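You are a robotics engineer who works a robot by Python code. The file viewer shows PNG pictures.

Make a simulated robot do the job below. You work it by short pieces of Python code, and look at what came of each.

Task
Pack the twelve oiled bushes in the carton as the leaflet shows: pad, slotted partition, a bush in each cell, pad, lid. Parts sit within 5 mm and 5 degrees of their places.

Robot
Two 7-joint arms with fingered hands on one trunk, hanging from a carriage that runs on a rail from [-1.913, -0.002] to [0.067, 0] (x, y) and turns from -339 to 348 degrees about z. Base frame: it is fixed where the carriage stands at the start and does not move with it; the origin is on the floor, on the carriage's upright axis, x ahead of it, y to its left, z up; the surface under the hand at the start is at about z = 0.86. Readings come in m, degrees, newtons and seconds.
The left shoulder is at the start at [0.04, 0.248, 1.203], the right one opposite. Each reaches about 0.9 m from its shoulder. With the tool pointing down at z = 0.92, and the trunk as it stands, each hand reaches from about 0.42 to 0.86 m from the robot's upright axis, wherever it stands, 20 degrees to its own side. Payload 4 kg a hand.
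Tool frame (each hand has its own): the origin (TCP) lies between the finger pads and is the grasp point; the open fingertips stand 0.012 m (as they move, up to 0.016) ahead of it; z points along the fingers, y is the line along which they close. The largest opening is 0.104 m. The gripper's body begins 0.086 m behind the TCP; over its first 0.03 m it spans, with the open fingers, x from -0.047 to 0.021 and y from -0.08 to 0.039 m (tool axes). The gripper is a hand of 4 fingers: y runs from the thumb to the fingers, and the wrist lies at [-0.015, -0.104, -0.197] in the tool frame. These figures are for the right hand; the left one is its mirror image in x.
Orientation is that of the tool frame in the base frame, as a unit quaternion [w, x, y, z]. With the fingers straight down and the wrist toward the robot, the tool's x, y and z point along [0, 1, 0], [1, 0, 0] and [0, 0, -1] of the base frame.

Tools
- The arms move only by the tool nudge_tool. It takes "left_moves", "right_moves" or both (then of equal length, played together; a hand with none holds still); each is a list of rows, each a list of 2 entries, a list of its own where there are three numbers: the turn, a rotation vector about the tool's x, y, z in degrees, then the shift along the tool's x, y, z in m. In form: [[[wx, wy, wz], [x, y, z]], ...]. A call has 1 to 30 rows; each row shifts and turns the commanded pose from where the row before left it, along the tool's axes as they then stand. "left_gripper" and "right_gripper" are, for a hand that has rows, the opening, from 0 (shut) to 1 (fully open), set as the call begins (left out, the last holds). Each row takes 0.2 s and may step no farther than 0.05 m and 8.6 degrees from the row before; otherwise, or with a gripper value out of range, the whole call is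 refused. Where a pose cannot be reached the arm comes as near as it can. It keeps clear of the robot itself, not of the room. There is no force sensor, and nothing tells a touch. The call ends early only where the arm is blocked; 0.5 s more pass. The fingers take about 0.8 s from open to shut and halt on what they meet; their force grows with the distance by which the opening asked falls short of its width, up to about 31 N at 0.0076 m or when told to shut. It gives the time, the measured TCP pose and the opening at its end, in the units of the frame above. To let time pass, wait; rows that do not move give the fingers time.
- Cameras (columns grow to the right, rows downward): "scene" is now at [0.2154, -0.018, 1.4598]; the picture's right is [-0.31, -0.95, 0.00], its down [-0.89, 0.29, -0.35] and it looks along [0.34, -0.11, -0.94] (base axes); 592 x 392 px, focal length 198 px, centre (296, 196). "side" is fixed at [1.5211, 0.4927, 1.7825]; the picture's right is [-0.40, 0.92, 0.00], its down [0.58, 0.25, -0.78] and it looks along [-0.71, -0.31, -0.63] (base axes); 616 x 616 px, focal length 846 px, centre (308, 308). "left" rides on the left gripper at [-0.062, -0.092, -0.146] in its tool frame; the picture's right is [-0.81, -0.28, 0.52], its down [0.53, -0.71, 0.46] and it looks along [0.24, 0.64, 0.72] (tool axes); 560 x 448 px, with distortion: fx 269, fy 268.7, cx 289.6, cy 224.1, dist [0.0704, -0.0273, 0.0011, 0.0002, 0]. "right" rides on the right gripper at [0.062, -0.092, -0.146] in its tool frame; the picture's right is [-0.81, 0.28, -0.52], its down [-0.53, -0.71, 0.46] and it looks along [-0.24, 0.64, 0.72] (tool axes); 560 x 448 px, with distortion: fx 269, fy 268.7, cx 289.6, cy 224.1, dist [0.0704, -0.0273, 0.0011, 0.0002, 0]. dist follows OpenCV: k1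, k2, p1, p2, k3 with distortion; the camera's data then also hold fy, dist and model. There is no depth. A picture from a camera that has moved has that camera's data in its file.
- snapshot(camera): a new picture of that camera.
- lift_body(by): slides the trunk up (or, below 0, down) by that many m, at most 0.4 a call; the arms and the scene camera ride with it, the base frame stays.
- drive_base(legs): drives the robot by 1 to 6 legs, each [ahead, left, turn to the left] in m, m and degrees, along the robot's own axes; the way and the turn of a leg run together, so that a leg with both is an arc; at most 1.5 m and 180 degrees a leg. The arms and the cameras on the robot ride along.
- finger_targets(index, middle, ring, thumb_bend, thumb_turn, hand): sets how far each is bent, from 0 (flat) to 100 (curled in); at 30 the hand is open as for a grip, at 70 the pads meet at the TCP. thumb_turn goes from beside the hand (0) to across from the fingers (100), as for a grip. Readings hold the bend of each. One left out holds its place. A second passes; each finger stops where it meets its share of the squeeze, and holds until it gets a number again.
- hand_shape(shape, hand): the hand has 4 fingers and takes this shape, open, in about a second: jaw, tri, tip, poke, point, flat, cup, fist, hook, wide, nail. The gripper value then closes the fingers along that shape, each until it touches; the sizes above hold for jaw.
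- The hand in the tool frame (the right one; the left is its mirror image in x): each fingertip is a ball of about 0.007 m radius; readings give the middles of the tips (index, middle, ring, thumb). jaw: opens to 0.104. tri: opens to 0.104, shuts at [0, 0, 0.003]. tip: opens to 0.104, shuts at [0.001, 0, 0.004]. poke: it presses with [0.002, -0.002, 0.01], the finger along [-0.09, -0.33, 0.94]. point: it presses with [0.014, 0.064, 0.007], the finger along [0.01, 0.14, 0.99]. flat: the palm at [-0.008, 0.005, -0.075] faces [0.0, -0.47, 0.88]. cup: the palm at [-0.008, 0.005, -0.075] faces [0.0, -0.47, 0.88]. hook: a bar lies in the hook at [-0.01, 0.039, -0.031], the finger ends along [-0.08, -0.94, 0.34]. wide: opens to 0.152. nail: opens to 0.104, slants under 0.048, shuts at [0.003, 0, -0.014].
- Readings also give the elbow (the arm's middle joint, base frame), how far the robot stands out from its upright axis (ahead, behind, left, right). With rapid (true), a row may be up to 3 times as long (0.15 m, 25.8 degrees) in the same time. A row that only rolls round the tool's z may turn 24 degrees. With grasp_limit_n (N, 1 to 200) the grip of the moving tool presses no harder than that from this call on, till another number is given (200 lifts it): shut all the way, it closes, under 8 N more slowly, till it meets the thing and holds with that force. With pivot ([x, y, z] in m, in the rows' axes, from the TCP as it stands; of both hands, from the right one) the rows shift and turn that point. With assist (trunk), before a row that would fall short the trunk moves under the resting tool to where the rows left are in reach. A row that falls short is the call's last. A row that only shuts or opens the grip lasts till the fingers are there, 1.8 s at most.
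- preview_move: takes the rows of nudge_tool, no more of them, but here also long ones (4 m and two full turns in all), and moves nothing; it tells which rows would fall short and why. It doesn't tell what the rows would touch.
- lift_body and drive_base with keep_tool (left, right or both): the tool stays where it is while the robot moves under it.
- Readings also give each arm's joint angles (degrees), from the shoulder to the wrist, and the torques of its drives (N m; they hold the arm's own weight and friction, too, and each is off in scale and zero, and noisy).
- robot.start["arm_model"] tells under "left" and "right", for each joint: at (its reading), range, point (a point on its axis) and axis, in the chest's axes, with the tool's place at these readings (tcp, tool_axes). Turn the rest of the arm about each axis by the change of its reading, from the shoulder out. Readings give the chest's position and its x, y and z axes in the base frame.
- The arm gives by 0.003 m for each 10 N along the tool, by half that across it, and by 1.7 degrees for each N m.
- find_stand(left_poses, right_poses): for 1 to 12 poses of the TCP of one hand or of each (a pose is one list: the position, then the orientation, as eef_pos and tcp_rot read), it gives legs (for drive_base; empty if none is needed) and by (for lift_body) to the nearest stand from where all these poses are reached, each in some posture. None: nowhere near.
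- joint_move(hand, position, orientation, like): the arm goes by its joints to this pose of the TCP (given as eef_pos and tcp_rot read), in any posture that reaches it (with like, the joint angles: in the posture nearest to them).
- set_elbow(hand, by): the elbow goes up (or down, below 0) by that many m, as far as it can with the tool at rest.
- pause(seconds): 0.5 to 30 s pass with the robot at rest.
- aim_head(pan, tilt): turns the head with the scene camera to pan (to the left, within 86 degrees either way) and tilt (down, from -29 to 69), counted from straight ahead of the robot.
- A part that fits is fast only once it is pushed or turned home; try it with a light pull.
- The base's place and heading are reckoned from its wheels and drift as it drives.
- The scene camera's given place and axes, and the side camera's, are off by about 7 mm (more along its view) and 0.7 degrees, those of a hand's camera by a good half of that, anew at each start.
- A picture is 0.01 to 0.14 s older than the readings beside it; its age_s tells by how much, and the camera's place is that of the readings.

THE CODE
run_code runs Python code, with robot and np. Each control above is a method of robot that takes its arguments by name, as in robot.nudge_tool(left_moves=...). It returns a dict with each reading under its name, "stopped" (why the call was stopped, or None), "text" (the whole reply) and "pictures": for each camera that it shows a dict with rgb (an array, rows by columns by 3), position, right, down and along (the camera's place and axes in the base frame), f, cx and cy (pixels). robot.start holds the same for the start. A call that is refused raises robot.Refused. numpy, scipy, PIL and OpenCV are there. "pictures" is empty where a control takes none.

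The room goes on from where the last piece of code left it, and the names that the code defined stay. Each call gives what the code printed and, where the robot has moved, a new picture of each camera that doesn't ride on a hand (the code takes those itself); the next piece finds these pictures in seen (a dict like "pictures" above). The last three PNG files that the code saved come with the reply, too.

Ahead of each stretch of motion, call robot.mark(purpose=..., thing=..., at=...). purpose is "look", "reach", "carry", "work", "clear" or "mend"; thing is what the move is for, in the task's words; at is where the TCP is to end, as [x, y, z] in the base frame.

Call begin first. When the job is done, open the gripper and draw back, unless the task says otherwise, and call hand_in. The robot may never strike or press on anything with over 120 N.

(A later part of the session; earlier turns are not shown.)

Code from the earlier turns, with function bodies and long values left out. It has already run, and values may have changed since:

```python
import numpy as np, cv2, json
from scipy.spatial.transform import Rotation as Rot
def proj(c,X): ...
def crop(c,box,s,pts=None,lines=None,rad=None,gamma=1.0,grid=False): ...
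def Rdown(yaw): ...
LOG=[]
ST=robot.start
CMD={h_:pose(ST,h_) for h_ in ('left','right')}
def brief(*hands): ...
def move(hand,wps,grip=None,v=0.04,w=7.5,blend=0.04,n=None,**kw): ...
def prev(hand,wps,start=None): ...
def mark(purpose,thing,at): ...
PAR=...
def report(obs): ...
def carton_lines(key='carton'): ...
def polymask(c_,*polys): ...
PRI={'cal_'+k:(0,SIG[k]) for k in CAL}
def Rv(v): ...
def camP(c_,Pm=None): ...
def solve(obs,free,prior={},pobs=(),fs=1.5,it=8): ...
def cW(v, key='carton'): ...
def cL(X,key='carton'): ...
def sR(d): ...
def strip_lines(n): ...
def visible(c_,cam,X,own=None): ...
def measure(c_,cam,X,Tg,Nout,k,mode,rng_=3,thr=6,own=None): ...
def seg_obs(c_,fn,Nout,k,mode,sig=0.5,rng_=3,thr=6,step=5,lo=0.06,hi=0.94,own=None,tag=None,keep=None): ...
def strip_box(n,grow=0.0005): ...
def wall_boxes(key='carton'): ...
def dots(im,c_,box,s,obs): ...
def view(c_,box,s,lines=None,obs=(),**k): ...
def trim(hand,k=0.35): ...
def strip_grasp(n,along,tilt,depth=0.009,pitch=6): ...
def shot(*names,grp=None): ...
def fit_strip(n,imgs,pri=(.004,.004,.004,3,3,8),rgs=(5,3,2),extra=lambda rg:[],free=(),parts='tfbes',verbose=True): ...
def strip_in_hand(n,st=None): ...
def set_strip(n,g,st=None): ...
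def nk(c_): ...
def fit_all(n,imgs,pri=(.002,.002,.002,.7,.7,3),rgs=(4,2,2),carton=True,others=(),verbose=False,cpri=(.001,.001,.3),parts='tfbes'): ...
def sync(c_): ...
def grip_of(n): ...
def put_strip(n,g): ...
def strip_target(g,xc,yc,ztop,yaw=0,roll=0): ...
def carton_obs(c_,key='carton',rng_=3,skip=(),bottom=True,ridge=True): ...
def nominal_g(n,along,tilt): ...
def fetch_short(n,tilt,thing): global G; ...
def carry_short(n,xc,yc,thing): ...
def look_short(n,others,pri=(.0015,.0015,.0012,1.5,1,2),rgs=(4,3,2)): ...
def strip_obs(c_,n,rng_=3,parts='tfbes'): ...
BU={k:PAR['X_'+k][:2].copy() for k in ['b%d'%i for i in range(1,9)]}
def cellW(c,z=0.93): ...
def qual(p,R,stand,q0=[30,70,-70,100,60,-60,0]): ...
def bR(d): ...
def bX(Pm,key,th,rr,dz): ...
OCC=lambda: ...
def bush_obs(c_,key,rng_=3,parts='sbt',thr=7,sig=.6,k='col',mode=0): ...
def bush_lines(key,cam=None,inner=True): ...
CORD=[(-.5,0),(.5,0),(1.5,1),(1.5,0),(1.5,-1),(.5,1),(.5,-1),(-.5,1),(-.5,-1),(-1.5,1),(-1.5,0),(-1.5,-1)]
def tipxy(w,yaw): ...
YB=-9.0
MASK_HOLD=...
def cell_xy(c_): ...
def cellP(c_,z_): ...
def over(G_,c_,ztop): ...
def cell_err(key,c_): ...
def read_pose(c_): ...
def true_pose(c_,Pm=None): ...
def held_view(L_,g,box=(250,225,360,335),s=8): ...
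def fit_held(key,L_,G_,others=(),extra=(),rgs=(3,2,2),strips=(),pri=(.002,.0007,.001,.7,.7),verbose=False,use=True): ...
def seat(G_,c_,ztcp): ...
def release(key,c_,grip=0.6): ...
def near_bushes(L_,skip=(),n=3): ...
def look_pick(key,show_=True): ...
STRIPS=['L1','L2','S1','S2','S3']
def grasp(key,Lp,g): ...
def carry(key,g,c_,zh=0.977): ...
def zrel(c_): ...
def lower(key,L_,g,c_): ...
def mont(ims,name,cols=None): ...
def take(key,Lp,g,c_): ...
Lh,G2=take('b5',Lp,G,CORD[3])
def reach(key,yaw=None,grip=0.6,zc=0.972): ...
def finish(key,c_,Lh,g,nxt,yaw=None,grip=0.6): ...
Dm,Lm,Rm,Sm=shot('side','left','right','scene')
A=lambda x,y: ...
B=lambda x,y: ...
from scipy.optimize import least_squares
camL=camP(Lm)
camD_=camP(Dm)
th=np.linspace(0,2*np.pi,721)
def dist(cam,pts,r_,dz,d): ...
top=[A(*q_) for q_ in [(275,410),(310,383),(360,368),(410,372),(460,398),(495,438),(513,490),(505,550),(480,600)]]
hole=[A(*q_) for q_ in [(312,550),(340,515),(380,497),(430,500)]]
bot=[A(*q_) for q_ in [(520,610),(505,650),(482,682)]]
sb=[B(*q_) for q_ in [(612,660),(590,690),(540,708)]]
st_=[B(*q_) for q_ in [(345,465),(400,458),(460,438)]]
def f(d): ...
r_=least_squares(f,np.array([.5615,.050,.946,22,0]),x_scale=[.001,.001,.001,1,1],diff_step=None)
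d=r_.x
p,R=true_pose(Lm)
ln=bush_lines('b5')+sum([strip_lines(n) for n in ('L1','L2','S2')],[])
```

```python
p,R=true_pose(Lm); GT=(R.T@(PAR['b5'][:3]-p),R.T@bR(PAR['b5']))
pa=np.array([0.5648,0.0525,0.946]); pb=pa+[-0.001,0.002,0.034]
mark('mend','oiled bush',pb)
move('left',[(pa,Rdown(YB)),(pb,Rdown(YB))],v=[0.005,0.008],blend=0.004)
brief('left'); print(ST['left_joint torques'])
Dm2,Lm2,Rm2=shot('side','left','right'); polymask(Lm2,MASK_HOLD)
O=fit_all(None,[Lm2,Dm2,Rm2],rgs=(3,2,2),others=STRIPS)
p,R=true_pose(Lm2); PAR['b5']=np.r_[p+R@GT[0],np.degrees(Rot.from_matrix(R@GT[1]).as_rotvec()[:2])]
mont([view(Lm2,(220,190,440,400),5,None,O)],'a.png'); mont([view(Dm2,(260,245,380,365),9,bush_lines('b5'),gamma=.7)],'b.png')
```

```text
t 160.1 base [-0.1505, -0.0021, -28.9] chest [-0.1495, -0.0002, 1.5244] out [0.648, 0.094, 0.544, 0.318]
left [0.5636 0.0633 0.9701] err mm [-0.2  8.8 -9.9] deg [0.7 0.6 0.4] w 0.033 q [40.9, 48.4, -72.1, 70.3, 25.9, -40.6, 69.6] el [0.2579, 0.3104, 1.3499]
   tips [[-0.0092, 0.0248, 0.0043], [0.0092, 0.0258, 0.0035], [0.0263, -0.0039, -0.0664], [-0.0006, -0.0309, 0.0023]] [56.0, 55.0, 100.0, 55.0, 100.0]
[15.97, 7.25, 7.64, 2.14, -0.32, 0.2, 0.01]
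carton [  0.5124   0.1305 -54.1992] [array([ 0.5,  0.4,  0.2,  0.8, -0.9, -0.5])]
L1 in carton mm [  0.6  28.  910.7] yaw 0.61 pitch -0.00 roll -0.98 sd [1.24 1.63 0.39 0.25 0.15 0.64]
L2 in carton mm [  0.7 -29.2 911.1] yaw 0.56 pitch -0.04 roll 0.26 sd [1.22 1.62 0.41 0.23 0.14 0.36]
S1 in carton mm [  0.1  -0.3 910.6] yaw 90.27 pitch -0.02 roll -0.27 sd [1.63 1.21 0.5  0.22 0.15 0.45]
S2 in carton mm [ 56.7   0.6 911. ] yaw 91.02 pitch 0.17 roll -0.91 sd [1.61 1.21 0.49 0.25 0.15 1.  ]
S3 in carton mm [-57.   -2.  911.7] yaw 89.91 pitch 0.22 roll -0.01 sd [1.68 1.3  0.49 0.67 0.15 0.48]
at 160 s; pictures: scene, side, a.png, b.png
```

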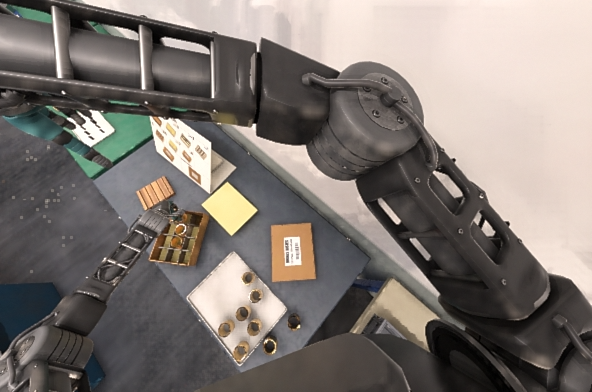

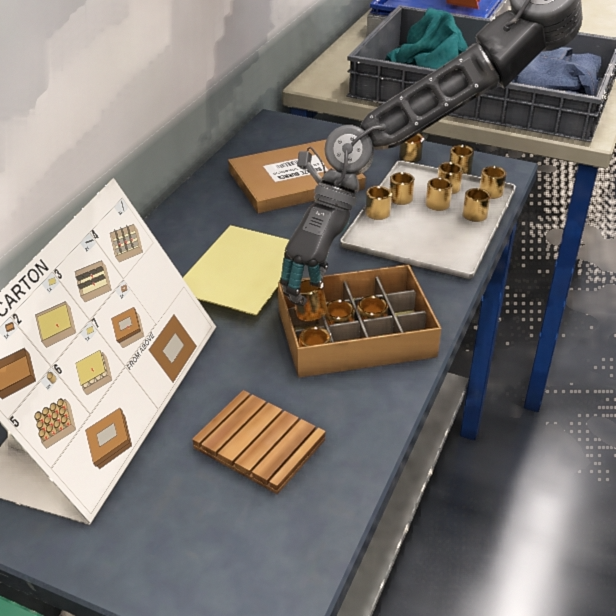

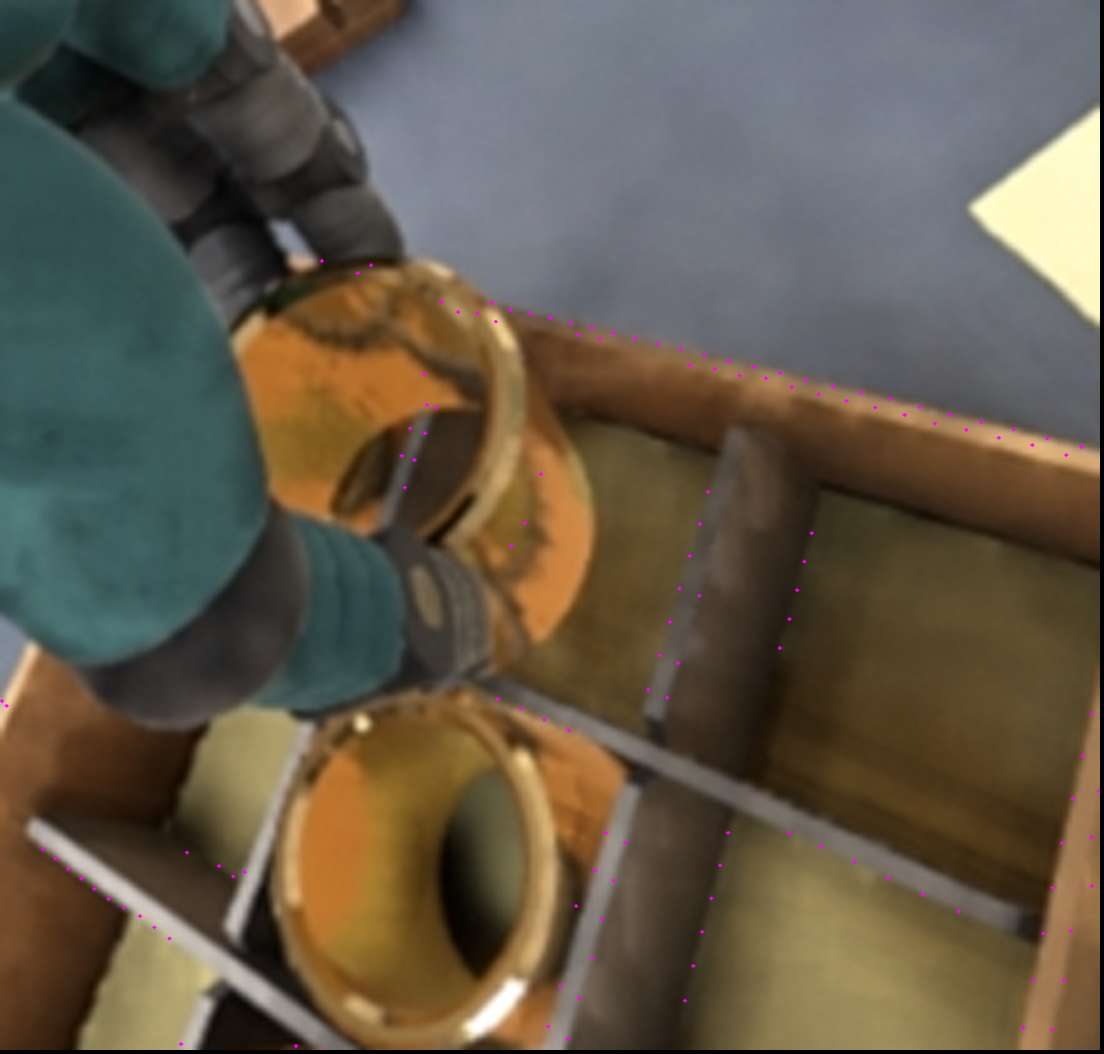

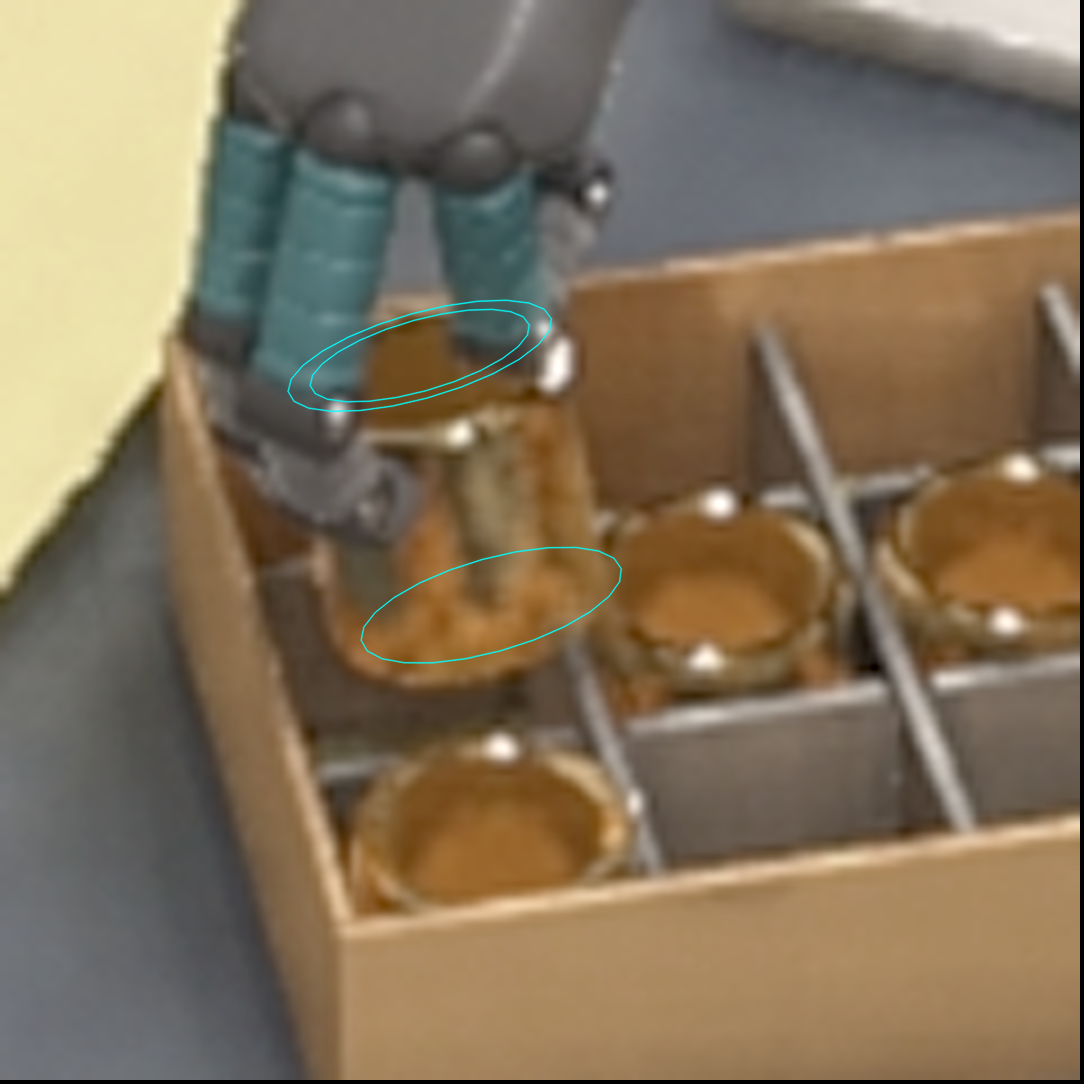

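```python
mont([crop(Lm2,(250,225,360,335),11,gamma=.85)],'a.png'); mont([crop(Dm2,(280,265,340,330),17,gamma=.7)],'b.png')
```

```text
at 160 s; pictures: a.png, b.png
```

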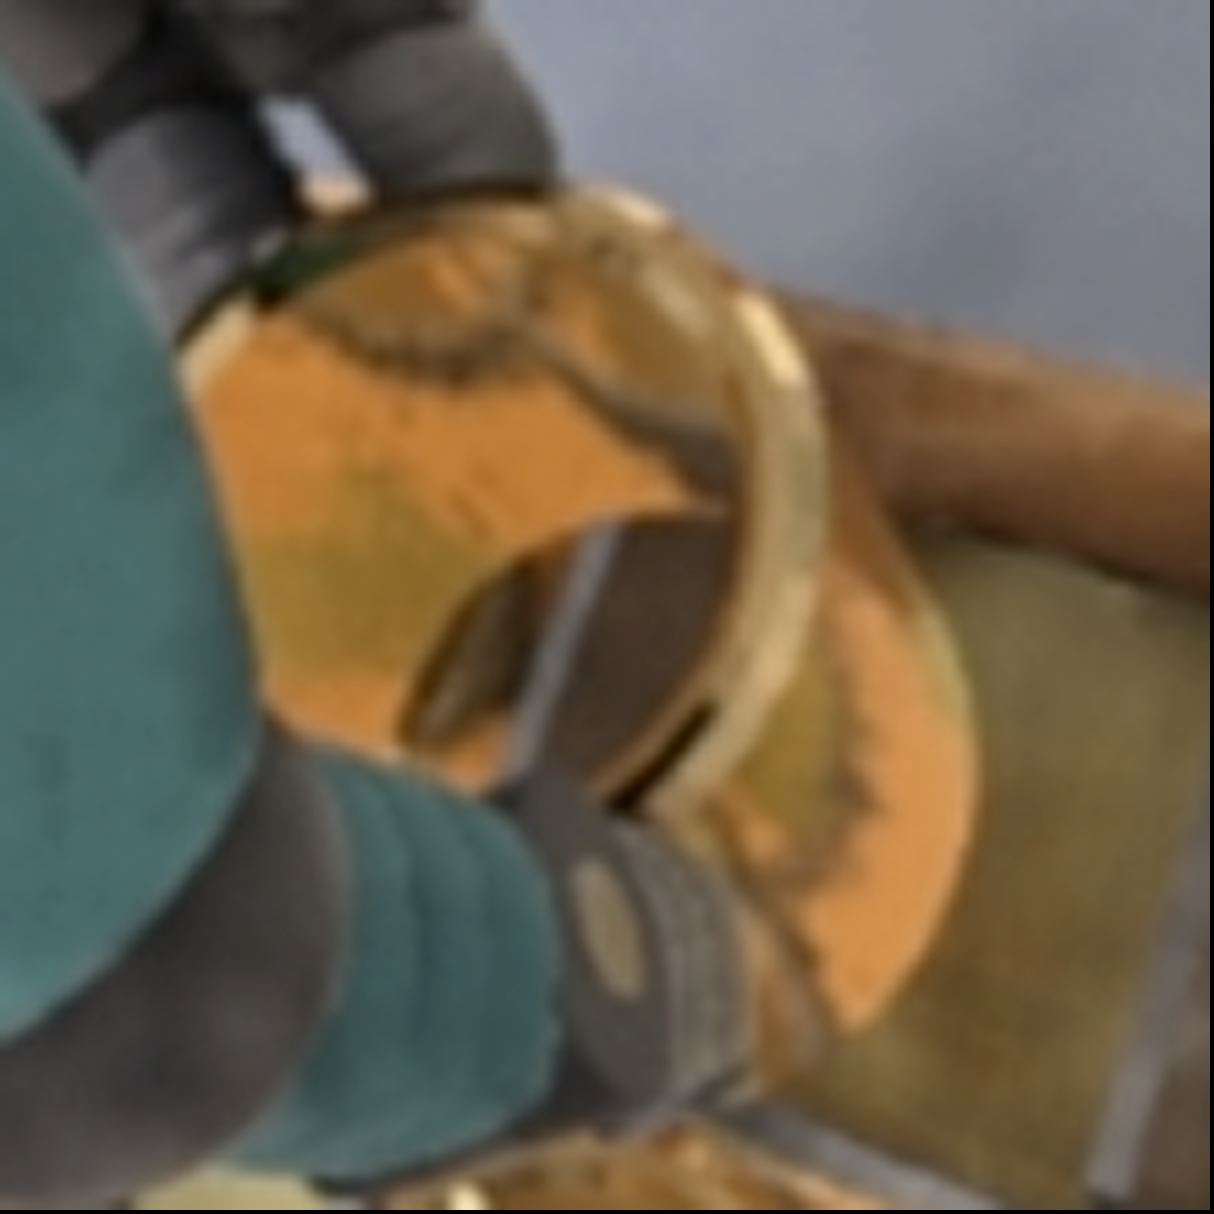

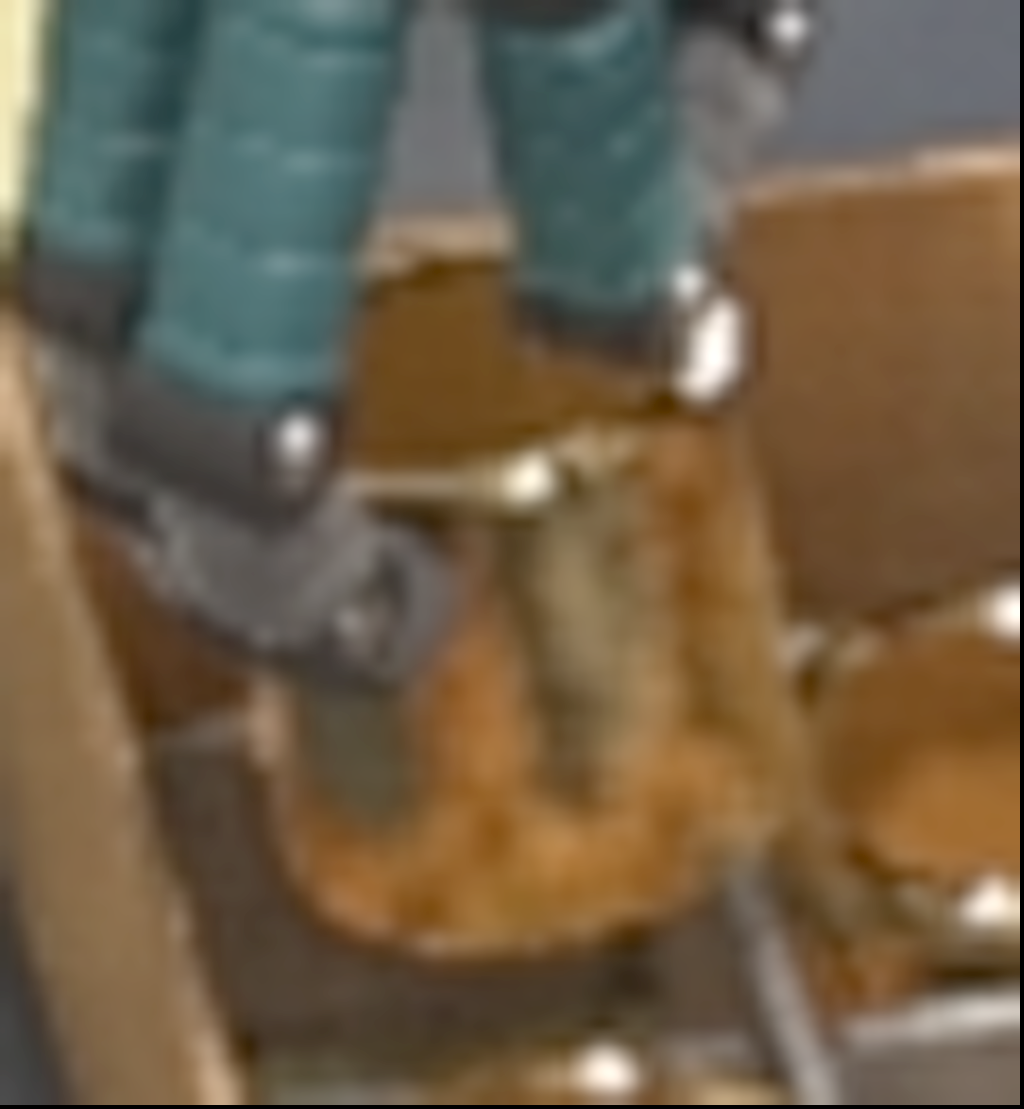

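```python
A=lambda x,y:(250+(x+.5)/11-.5,225+(y+.5)/11-.5)
B=lambda x,y:(280+(x+.5)/17-.5,265+(y+.5)/17-.5)
camL=camP(Lm2); camD_=camP(Dm2); th=np.linspace(0,2*np.pi,2881)
top=[A(*q_) for q_ in [(180,335),(255,260),(380,198),(480,180),(600,183),(670,213)]]
intop=[A(*q_) for q_ in [(745,480),(735,570),(705,660),(650,735),(595,780)]]
hole=[A(*q_) for q_ in [(398,735),(430,655),(500,572),(570,530),(640,515),(715,510)]]
bot=[A(*q_) for q_ in [(950,630),(974,720),(977,800),(958,885),(920,965),(862,1030)]]
sb=[B(*q_) for q_ in [(300,905),(370,945),(470,958),(580,945),(680,905),(770,830)]]
def f(d): return np.r_[dist(camL,top,d[5],0.0003,d),dist(camL,intop,d[6],0.0003,d),dist(camL,hole,d[6],.0486,d),dist(camL,bot,d[5],.0486,d),dist(camD_,sb,d[5],.0486,d),(d[5]-.024)/.0005,(d[6]-.02)/.001]
r_=least_squares(f,np.array([.560,.060,.972,12,-6,.024,.02]),x_scale=[.001,.001,.001,1,1,.001,.001]); d=r_.x[:5]; print(r_.x,np.round(r_.fun,1))
PAR['b5']=d; cell_err('b5',CORD[3]); p,R=true_pose(Lm2); GT=(R.T@(d[:3]-p),R.T@bR(d)); print('in hand',GT[0],GT[1][:,2])
for t in np.array(ST['left_fingertips'])[[0,1,3]]:
    v=t-GT[0]; dep=-v@GT[1][:,2]; print('depth',round(dep*1000,1),'radius',round(np.linalg.norm(v+dep*GT[1][:,2])*1000,1))
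ln=bush_lines('b5')+sum([strip_lines(n) for n in ('L1','L2','S2')],[])
mont([view(Lm2,(220,190,440,400),5,ln)],'a.png'); mont([view(Dm2,(260,245,380,365),9,bush_lines('b5')+sum([strip_lines(n) for n in ('L1','L2','S2')],[]),gamma=.7)],'b.png')
```

```text
[ 0.5611  0.0629  0.9719 11.4849 -3.6854  0.0244  0.0204] [0.4 0.2 0.5 0.5 0.5 0.6 0.4 0.5 0.1 0.1 0.1 0.6 0.5 0.4 0.2 0.3 0.2 0.1 0.1 0.1 0.2 0.5 0.4 0.1 0.1 0.1 0.1 0.1 0.2 0.7 0.4]
top off mm [-2.  -0.3] bottom off [-8.1  7.9] z 0.9719
in hand [-0.0007 -0.0021 -0.0018] [-0.1924 -0.0474 -0.9802]
depth 5.6 radius 28.3
depth 8.5 radius 28.9
depth 2.7 radius 29.0
at 160 s; pictures: a.png, b.png
```

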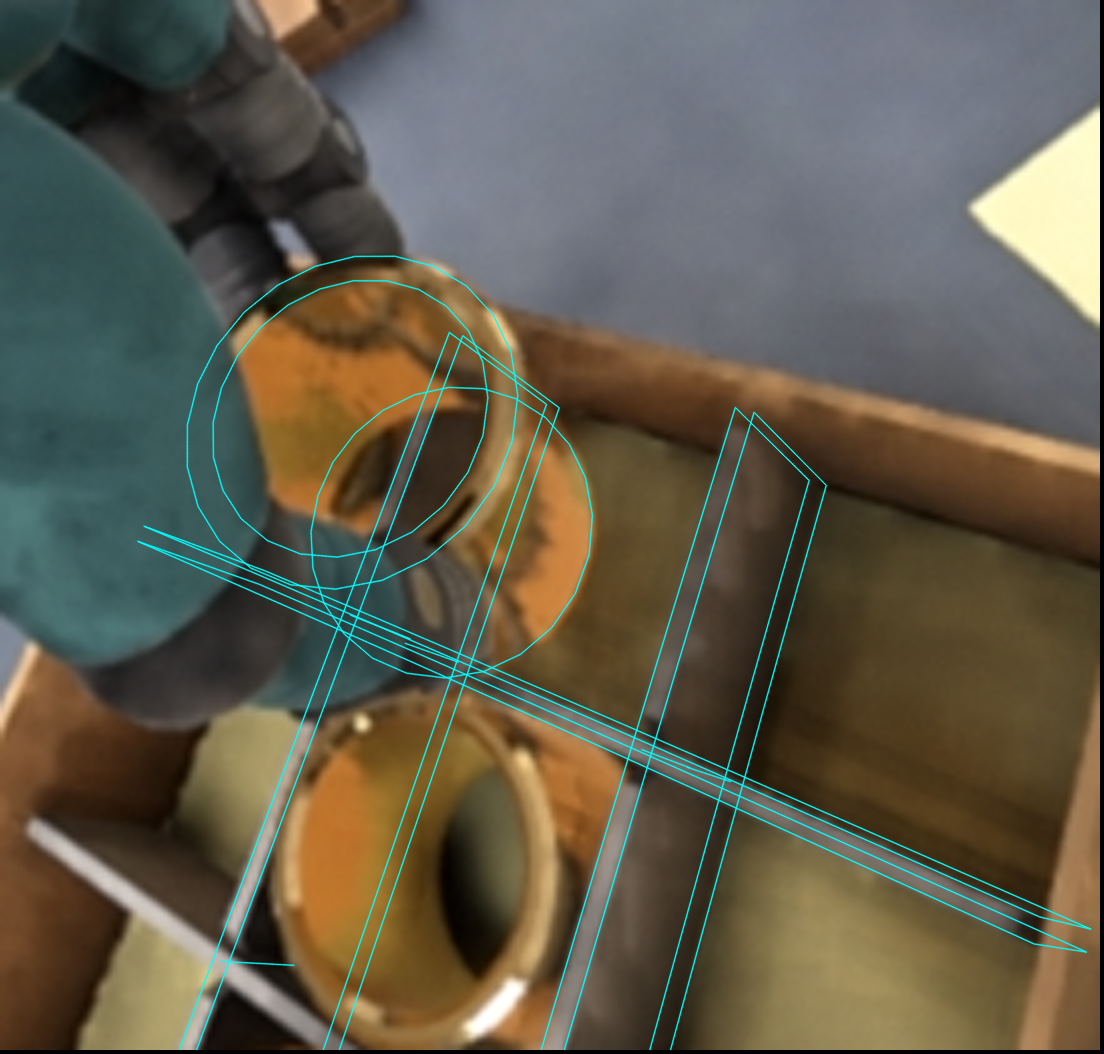

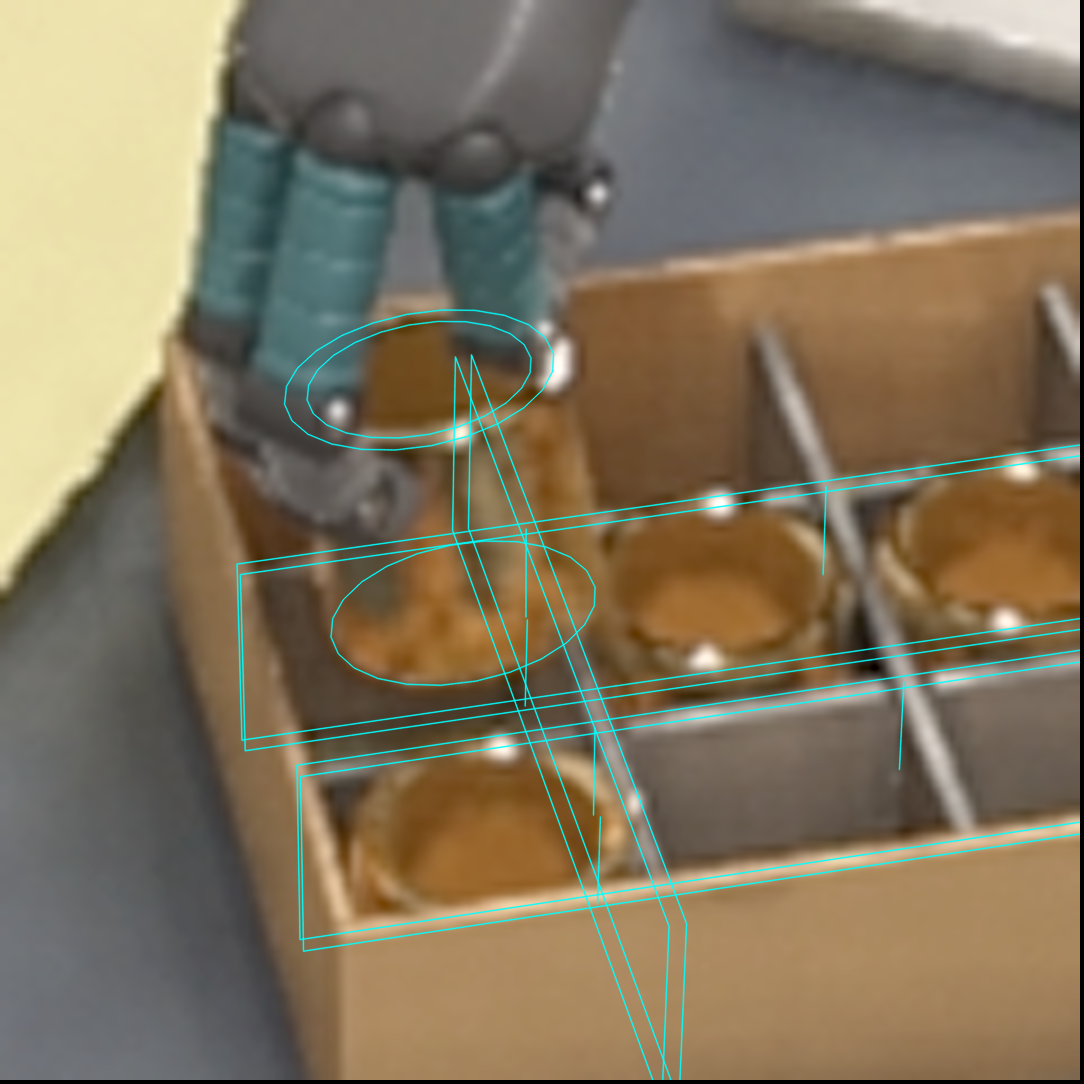

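```python
for rg in (2,2):
    O=carton_obs(Lh,rng_=rg); sd=solve(O,[nk(Lh)],dict(PRI))
print(PAR[nk(Lh)],sd[nk(Lh)]); report(O)
def tops(n): return strip_lines(n)[0:1]+strip_lines(n)[4:5]
ln=sum([tops(n) for n in STRIPS],[])+carton_lines()[0:4]+carton_lines()[8:12]
mont([view(Lh,(230,230,470,440),6,ln,gamma=.75)],'a.png')
mont([view(Lm2,(230,230,470,440),6,ln,gamma=.75)],'b.png')
```

```text
[ 0.0004  0.0007 -0.      0.0007 -0.0003  0.0003] [0.0003 0.0003 0.0004 0.0013 0.0014 0.0015]
le157 carton top0 19 med -0.02 mad 0.05
le157 carton ridge0 19 med 0.04 mad 0.02
le157 carton bot2 16 med 0.29 mad 0.14
le157 carton ntop2 15 med 0.39 mad 0.07
le157 carton ninner2 15 med 0.75 mad 0.11
le157 carton top3 25 med 0.02 mad 0.07
le157 carton ridge3 17 med -0.01 mad 0.19
at 160 s; pictures: a.png, b.png
```

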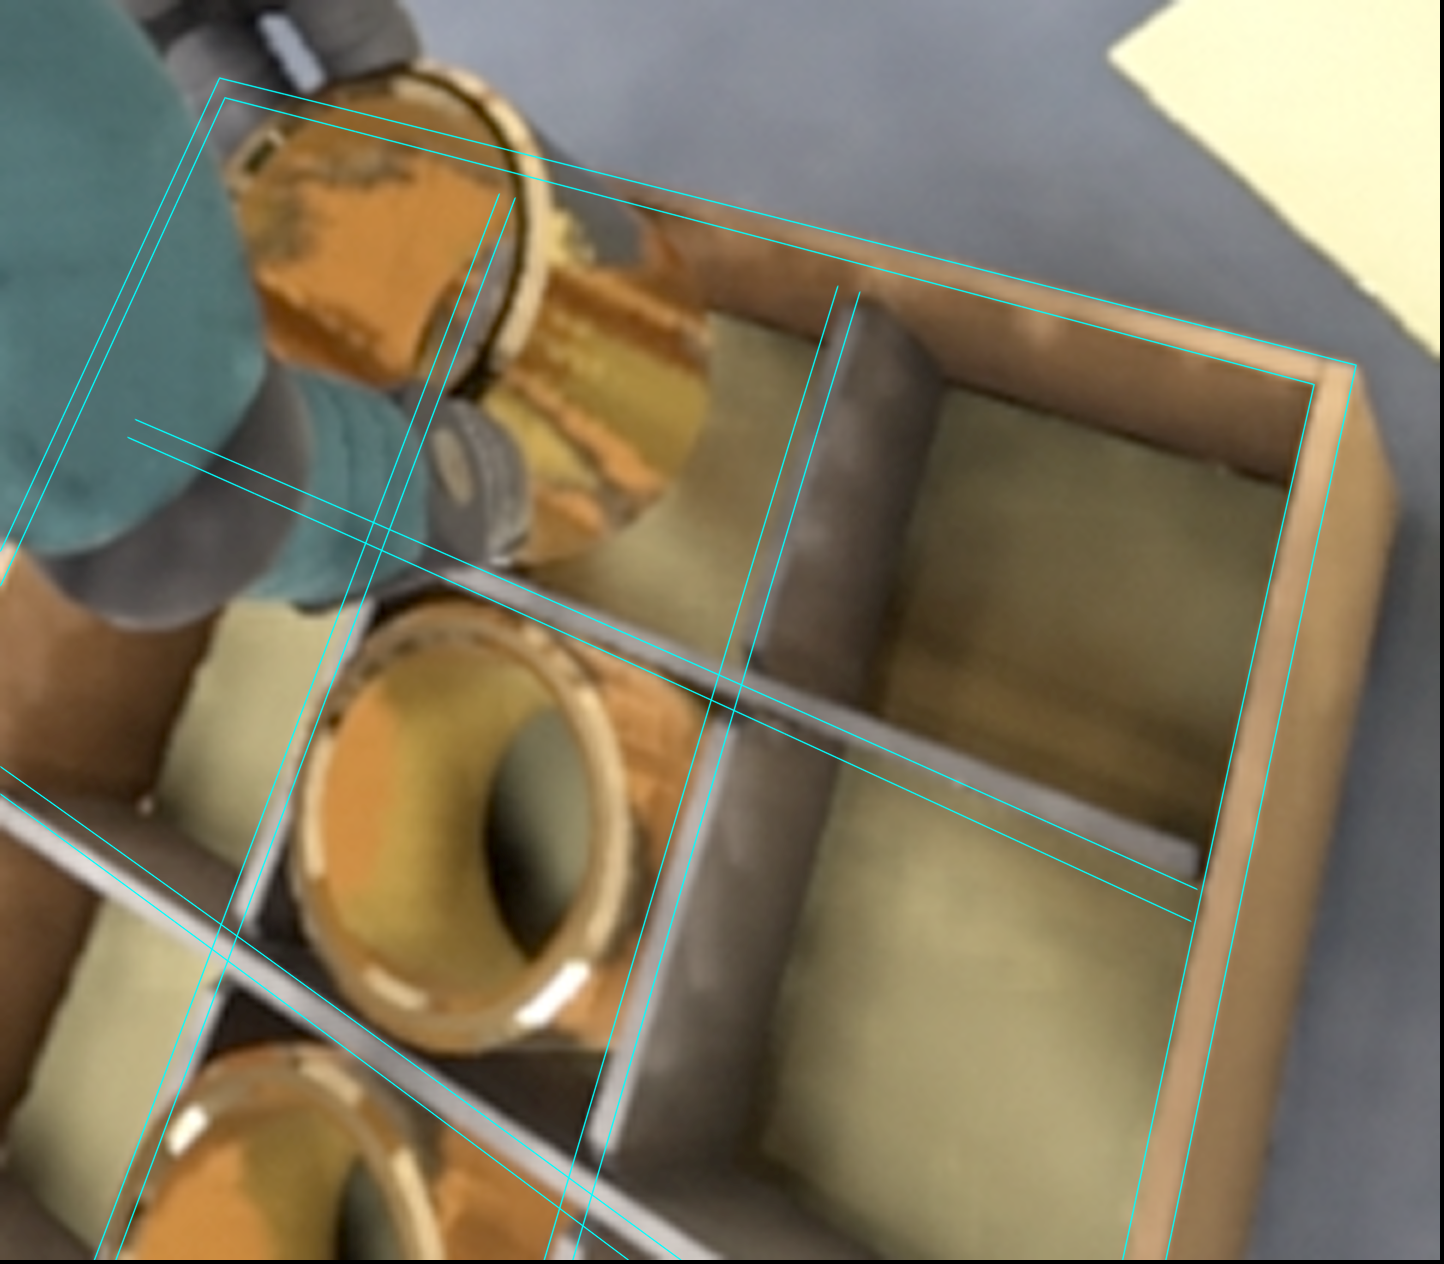

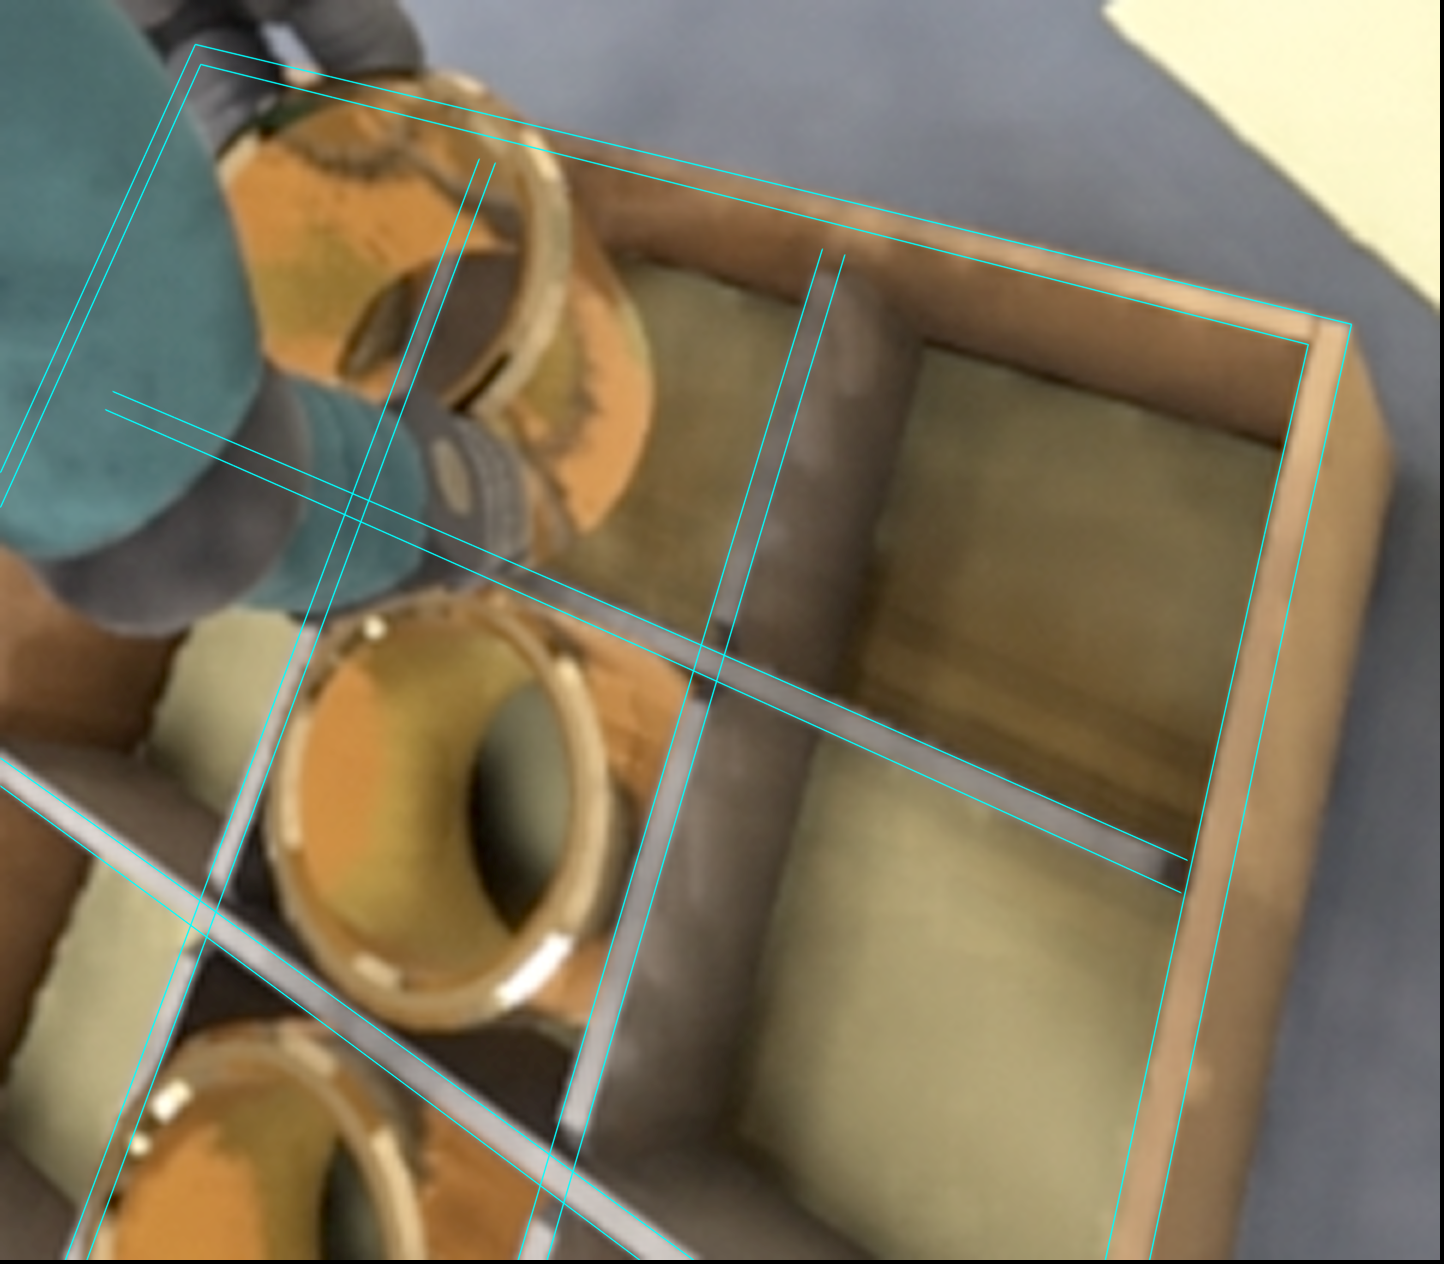

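```python
def upright(g,c_,ztop,off=(0,0)):
    R0_=Rdown(YB); ax=R0_@g[1][:,2]; v=np.cross(ax,[0,0,1]); Q=Rv(v/np.linalg.norm(v)*np.arcsin(np.linalg.norm(v))); R=Q@R0_
    return cW(np.r_[cell_xy(c_)+np.array(off),ztop])-R@g[0],R
print(np.round(cell_xy(CORD[3])*1000,1))
sync(Lm2); w=upright(GT,CORD[3],0.9745); print(prev('left',[w]))
mark('mend','oiled bush',w[0])
move('left',[w],v=0.004,w=2.5); brief('left')
Dm3,Lm3,Rm3=shot('side','left','right'); polymask(Lm3,MASK_HOLD)
p,R=true_pose(Lm3); PAR['b5']=np.r_[p+R@GT[0],np.degrees(Rot.from_matrix(R@GT[1]).as_rotvec()[:2])]; ACTIVE=list(BU)
O=fit_all(None,[Lm3,Dm3,Rm3],rgs=(3,2,2),others=STRIPS)
def place_model(key,L_,g):
    p,R=true_pose(L_); ax=R@g[1][:,2]; v=np.cross([0,0,1],ax); PAR[key]=np.r_[p+R@g[0],np.degrees(v[:2]/np.linalg.norm(v)*np.arcsin(np.linalg.norm(v)))]
place_model('b5',Lm3,GT); cell_err('b5',CORD[3])
def grid_lines(): return sum([tops(n) for n in STRIPS],[])+carton_lines()[0:4]+carton_lines()[8:12]
mont([view(Lm3,(230,200,470,420),5,grid_lines()+bush_lines('b5'),gamma=.75)],'a.png'); mont([view(Dm3,(260,245,380,365),8,bush_lines('b5')+grid_lines(),gamma=.7)],'b.png')
```

```text
[85.4  0.3]
every row is in reach
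left fingertips at the last pose, as now bent (base frame): [[0.587, 0.049, 0.969], [0.591, 0.066, 0.965], [0.569, 0.101, 1.032], [0.533, 0.066, 0.971]]
t 162.3 base [-0.1505, -0.0022, -29.0] chest [-0.1495, -0.0003, 1.5244] out [0.65, 0.094, 0.555, 0.318]
left [0.5638 0.0623 0.9723] err mm [-0.7  0.8 -0.2] deg [-0.18  0.14 -0.05] w 0.0334 q [40.3, 50.9, -71.3, 67.6, 41.9, -28.3, 61.6] el [0.2577, 0.3254, 1.3571]
   tips [[-0.0092, 0.0248, 0.0043], [0.0104, 0.0258, 0.0038], [0.0263, -0.0039, -0.0664], [-0.0006, -0.0309, 0.0023]] [56.0, 56.0, 100.0, 55.0, 100.0]
carton [  0.5126   0.1307 -54.1356] [array([-0.3, -0.2,  0.3,  0.1,  0.2,  0. ])]
L1 in carton mm [  0.7  28.1 911. ] yaw 0.36 pitch -0.01 roll -0.95 sd [1.22 1.63 0.4  0.47 0.15 1.  ]
L2 in carton mm [  0.7 -29.2 911.2] yaw 0.63 pitch -0.03 roll 0.54 sd [1.22 1.62 0.41 0.23 0.14 0.36]
S1 in carton mm [  0.2  -0.6 910.6] yaw 90.19 pitch -0.02 roll -0.22 sd [1.62 1.2  0.49 0.21 0.15 0.38]
S2 in carton mm [ 56.8   0.2 911. ] yaw 91.03 pitch 0.17 roll -0.91 sd [1.61 1.22 0.49 0.26 0.15 1.  ]
S3 in carton mm [-56.8  -2.3 911.7] yaw 89.90 pitch 0.22 roll 0.18 sd [1.63 1.2  0.5  0.31 0.15 0.64]
top off mm [0.7 0.2] bottom off [ 0.6 -0. ] z 0.9751
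at 162 s; pictures: scene, side, a.png, b.png
```

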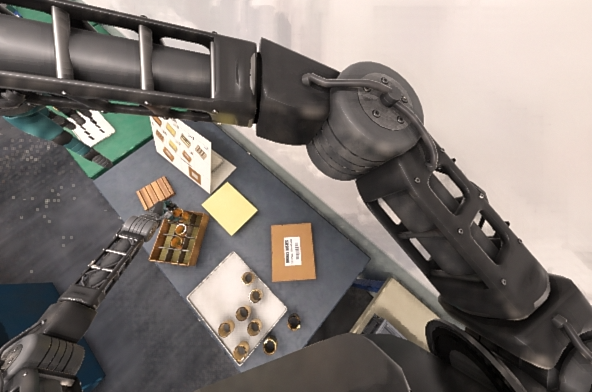

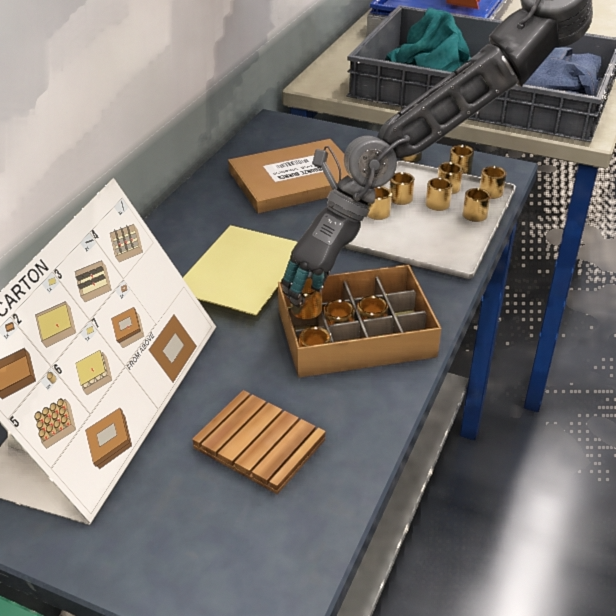

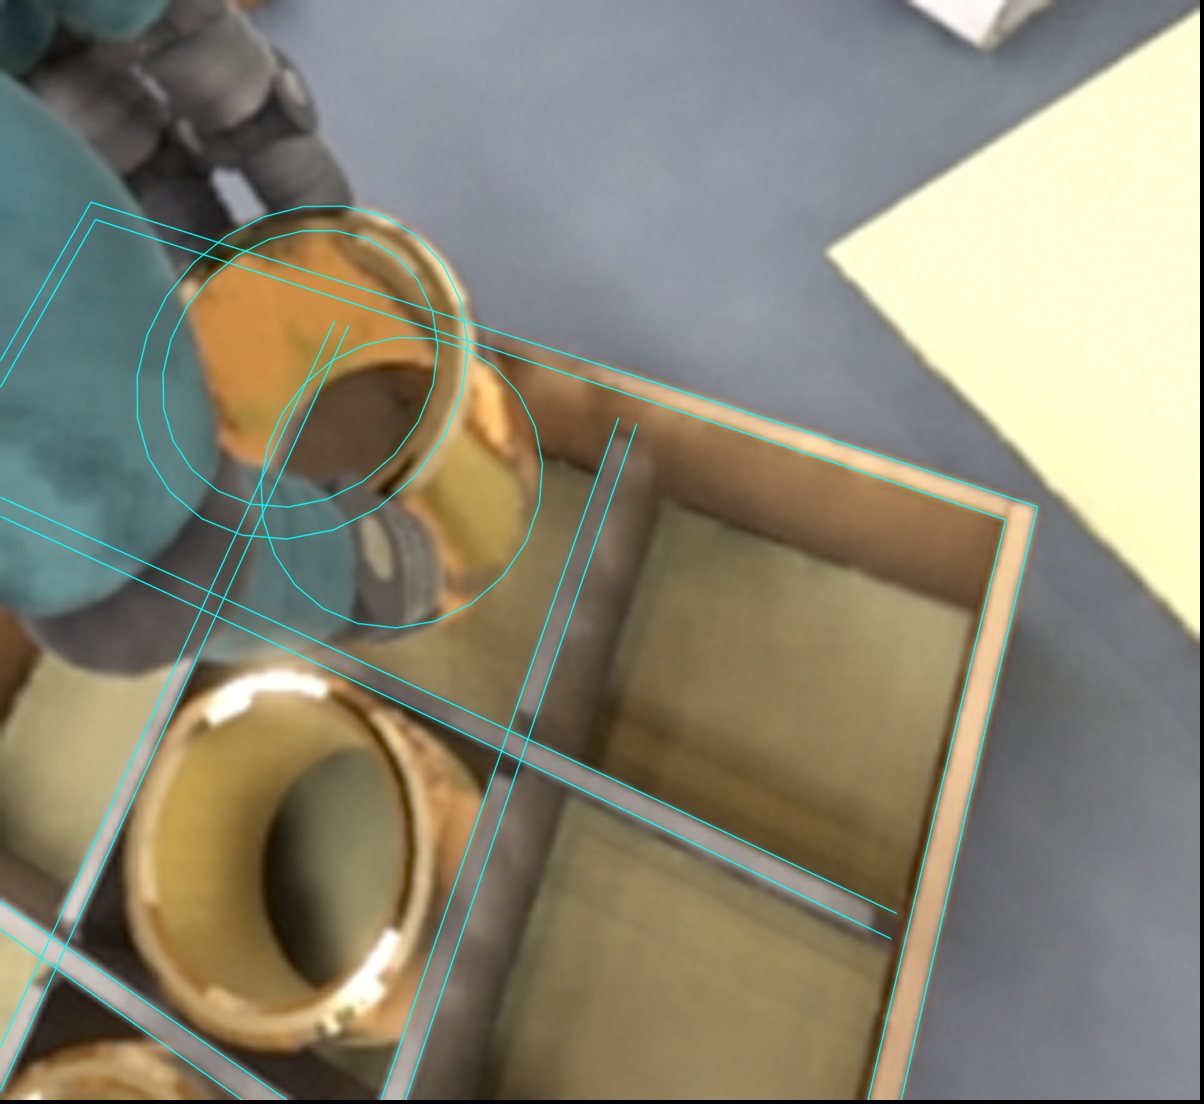

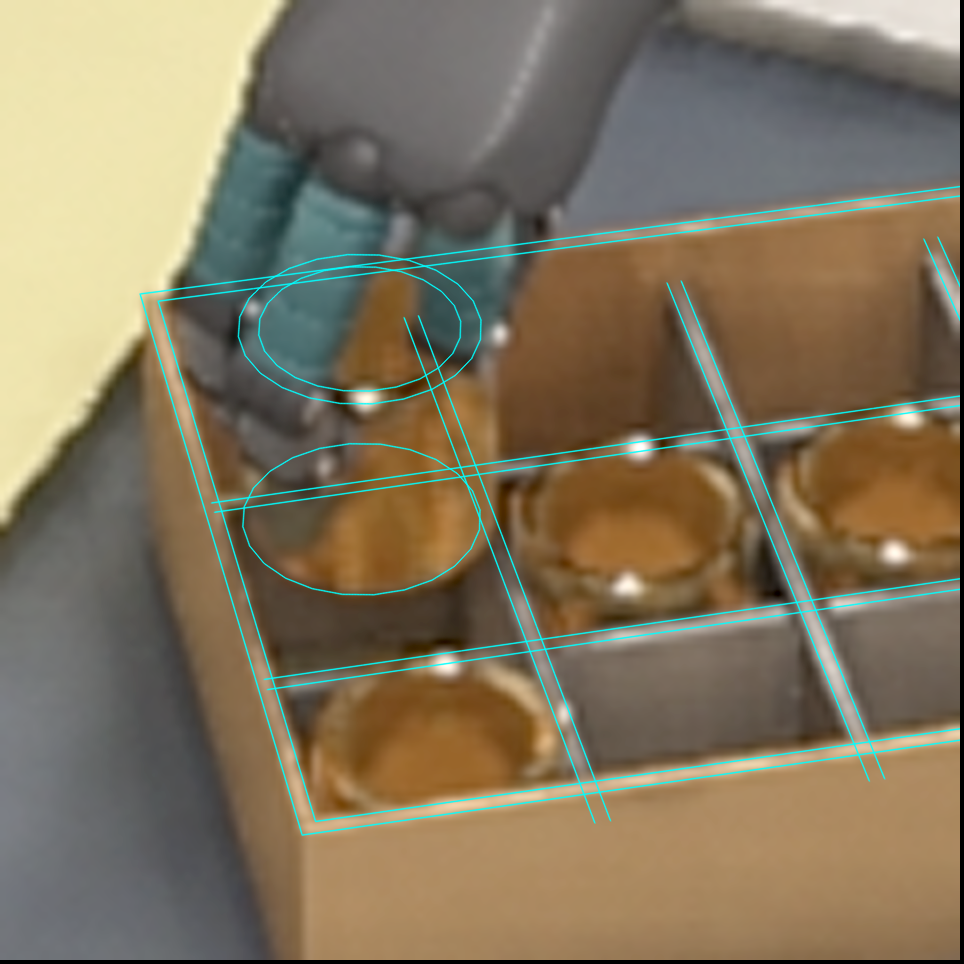

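```python
mont([crop(Lm3,(250,225,360,335),10,gamma=.85)],'a.png'); mont([crop(Dm3,(275,265,335,330),15,gamma=.7)],'b.png')
```

```text
at 162 s; pictures: a.png, b.png
```

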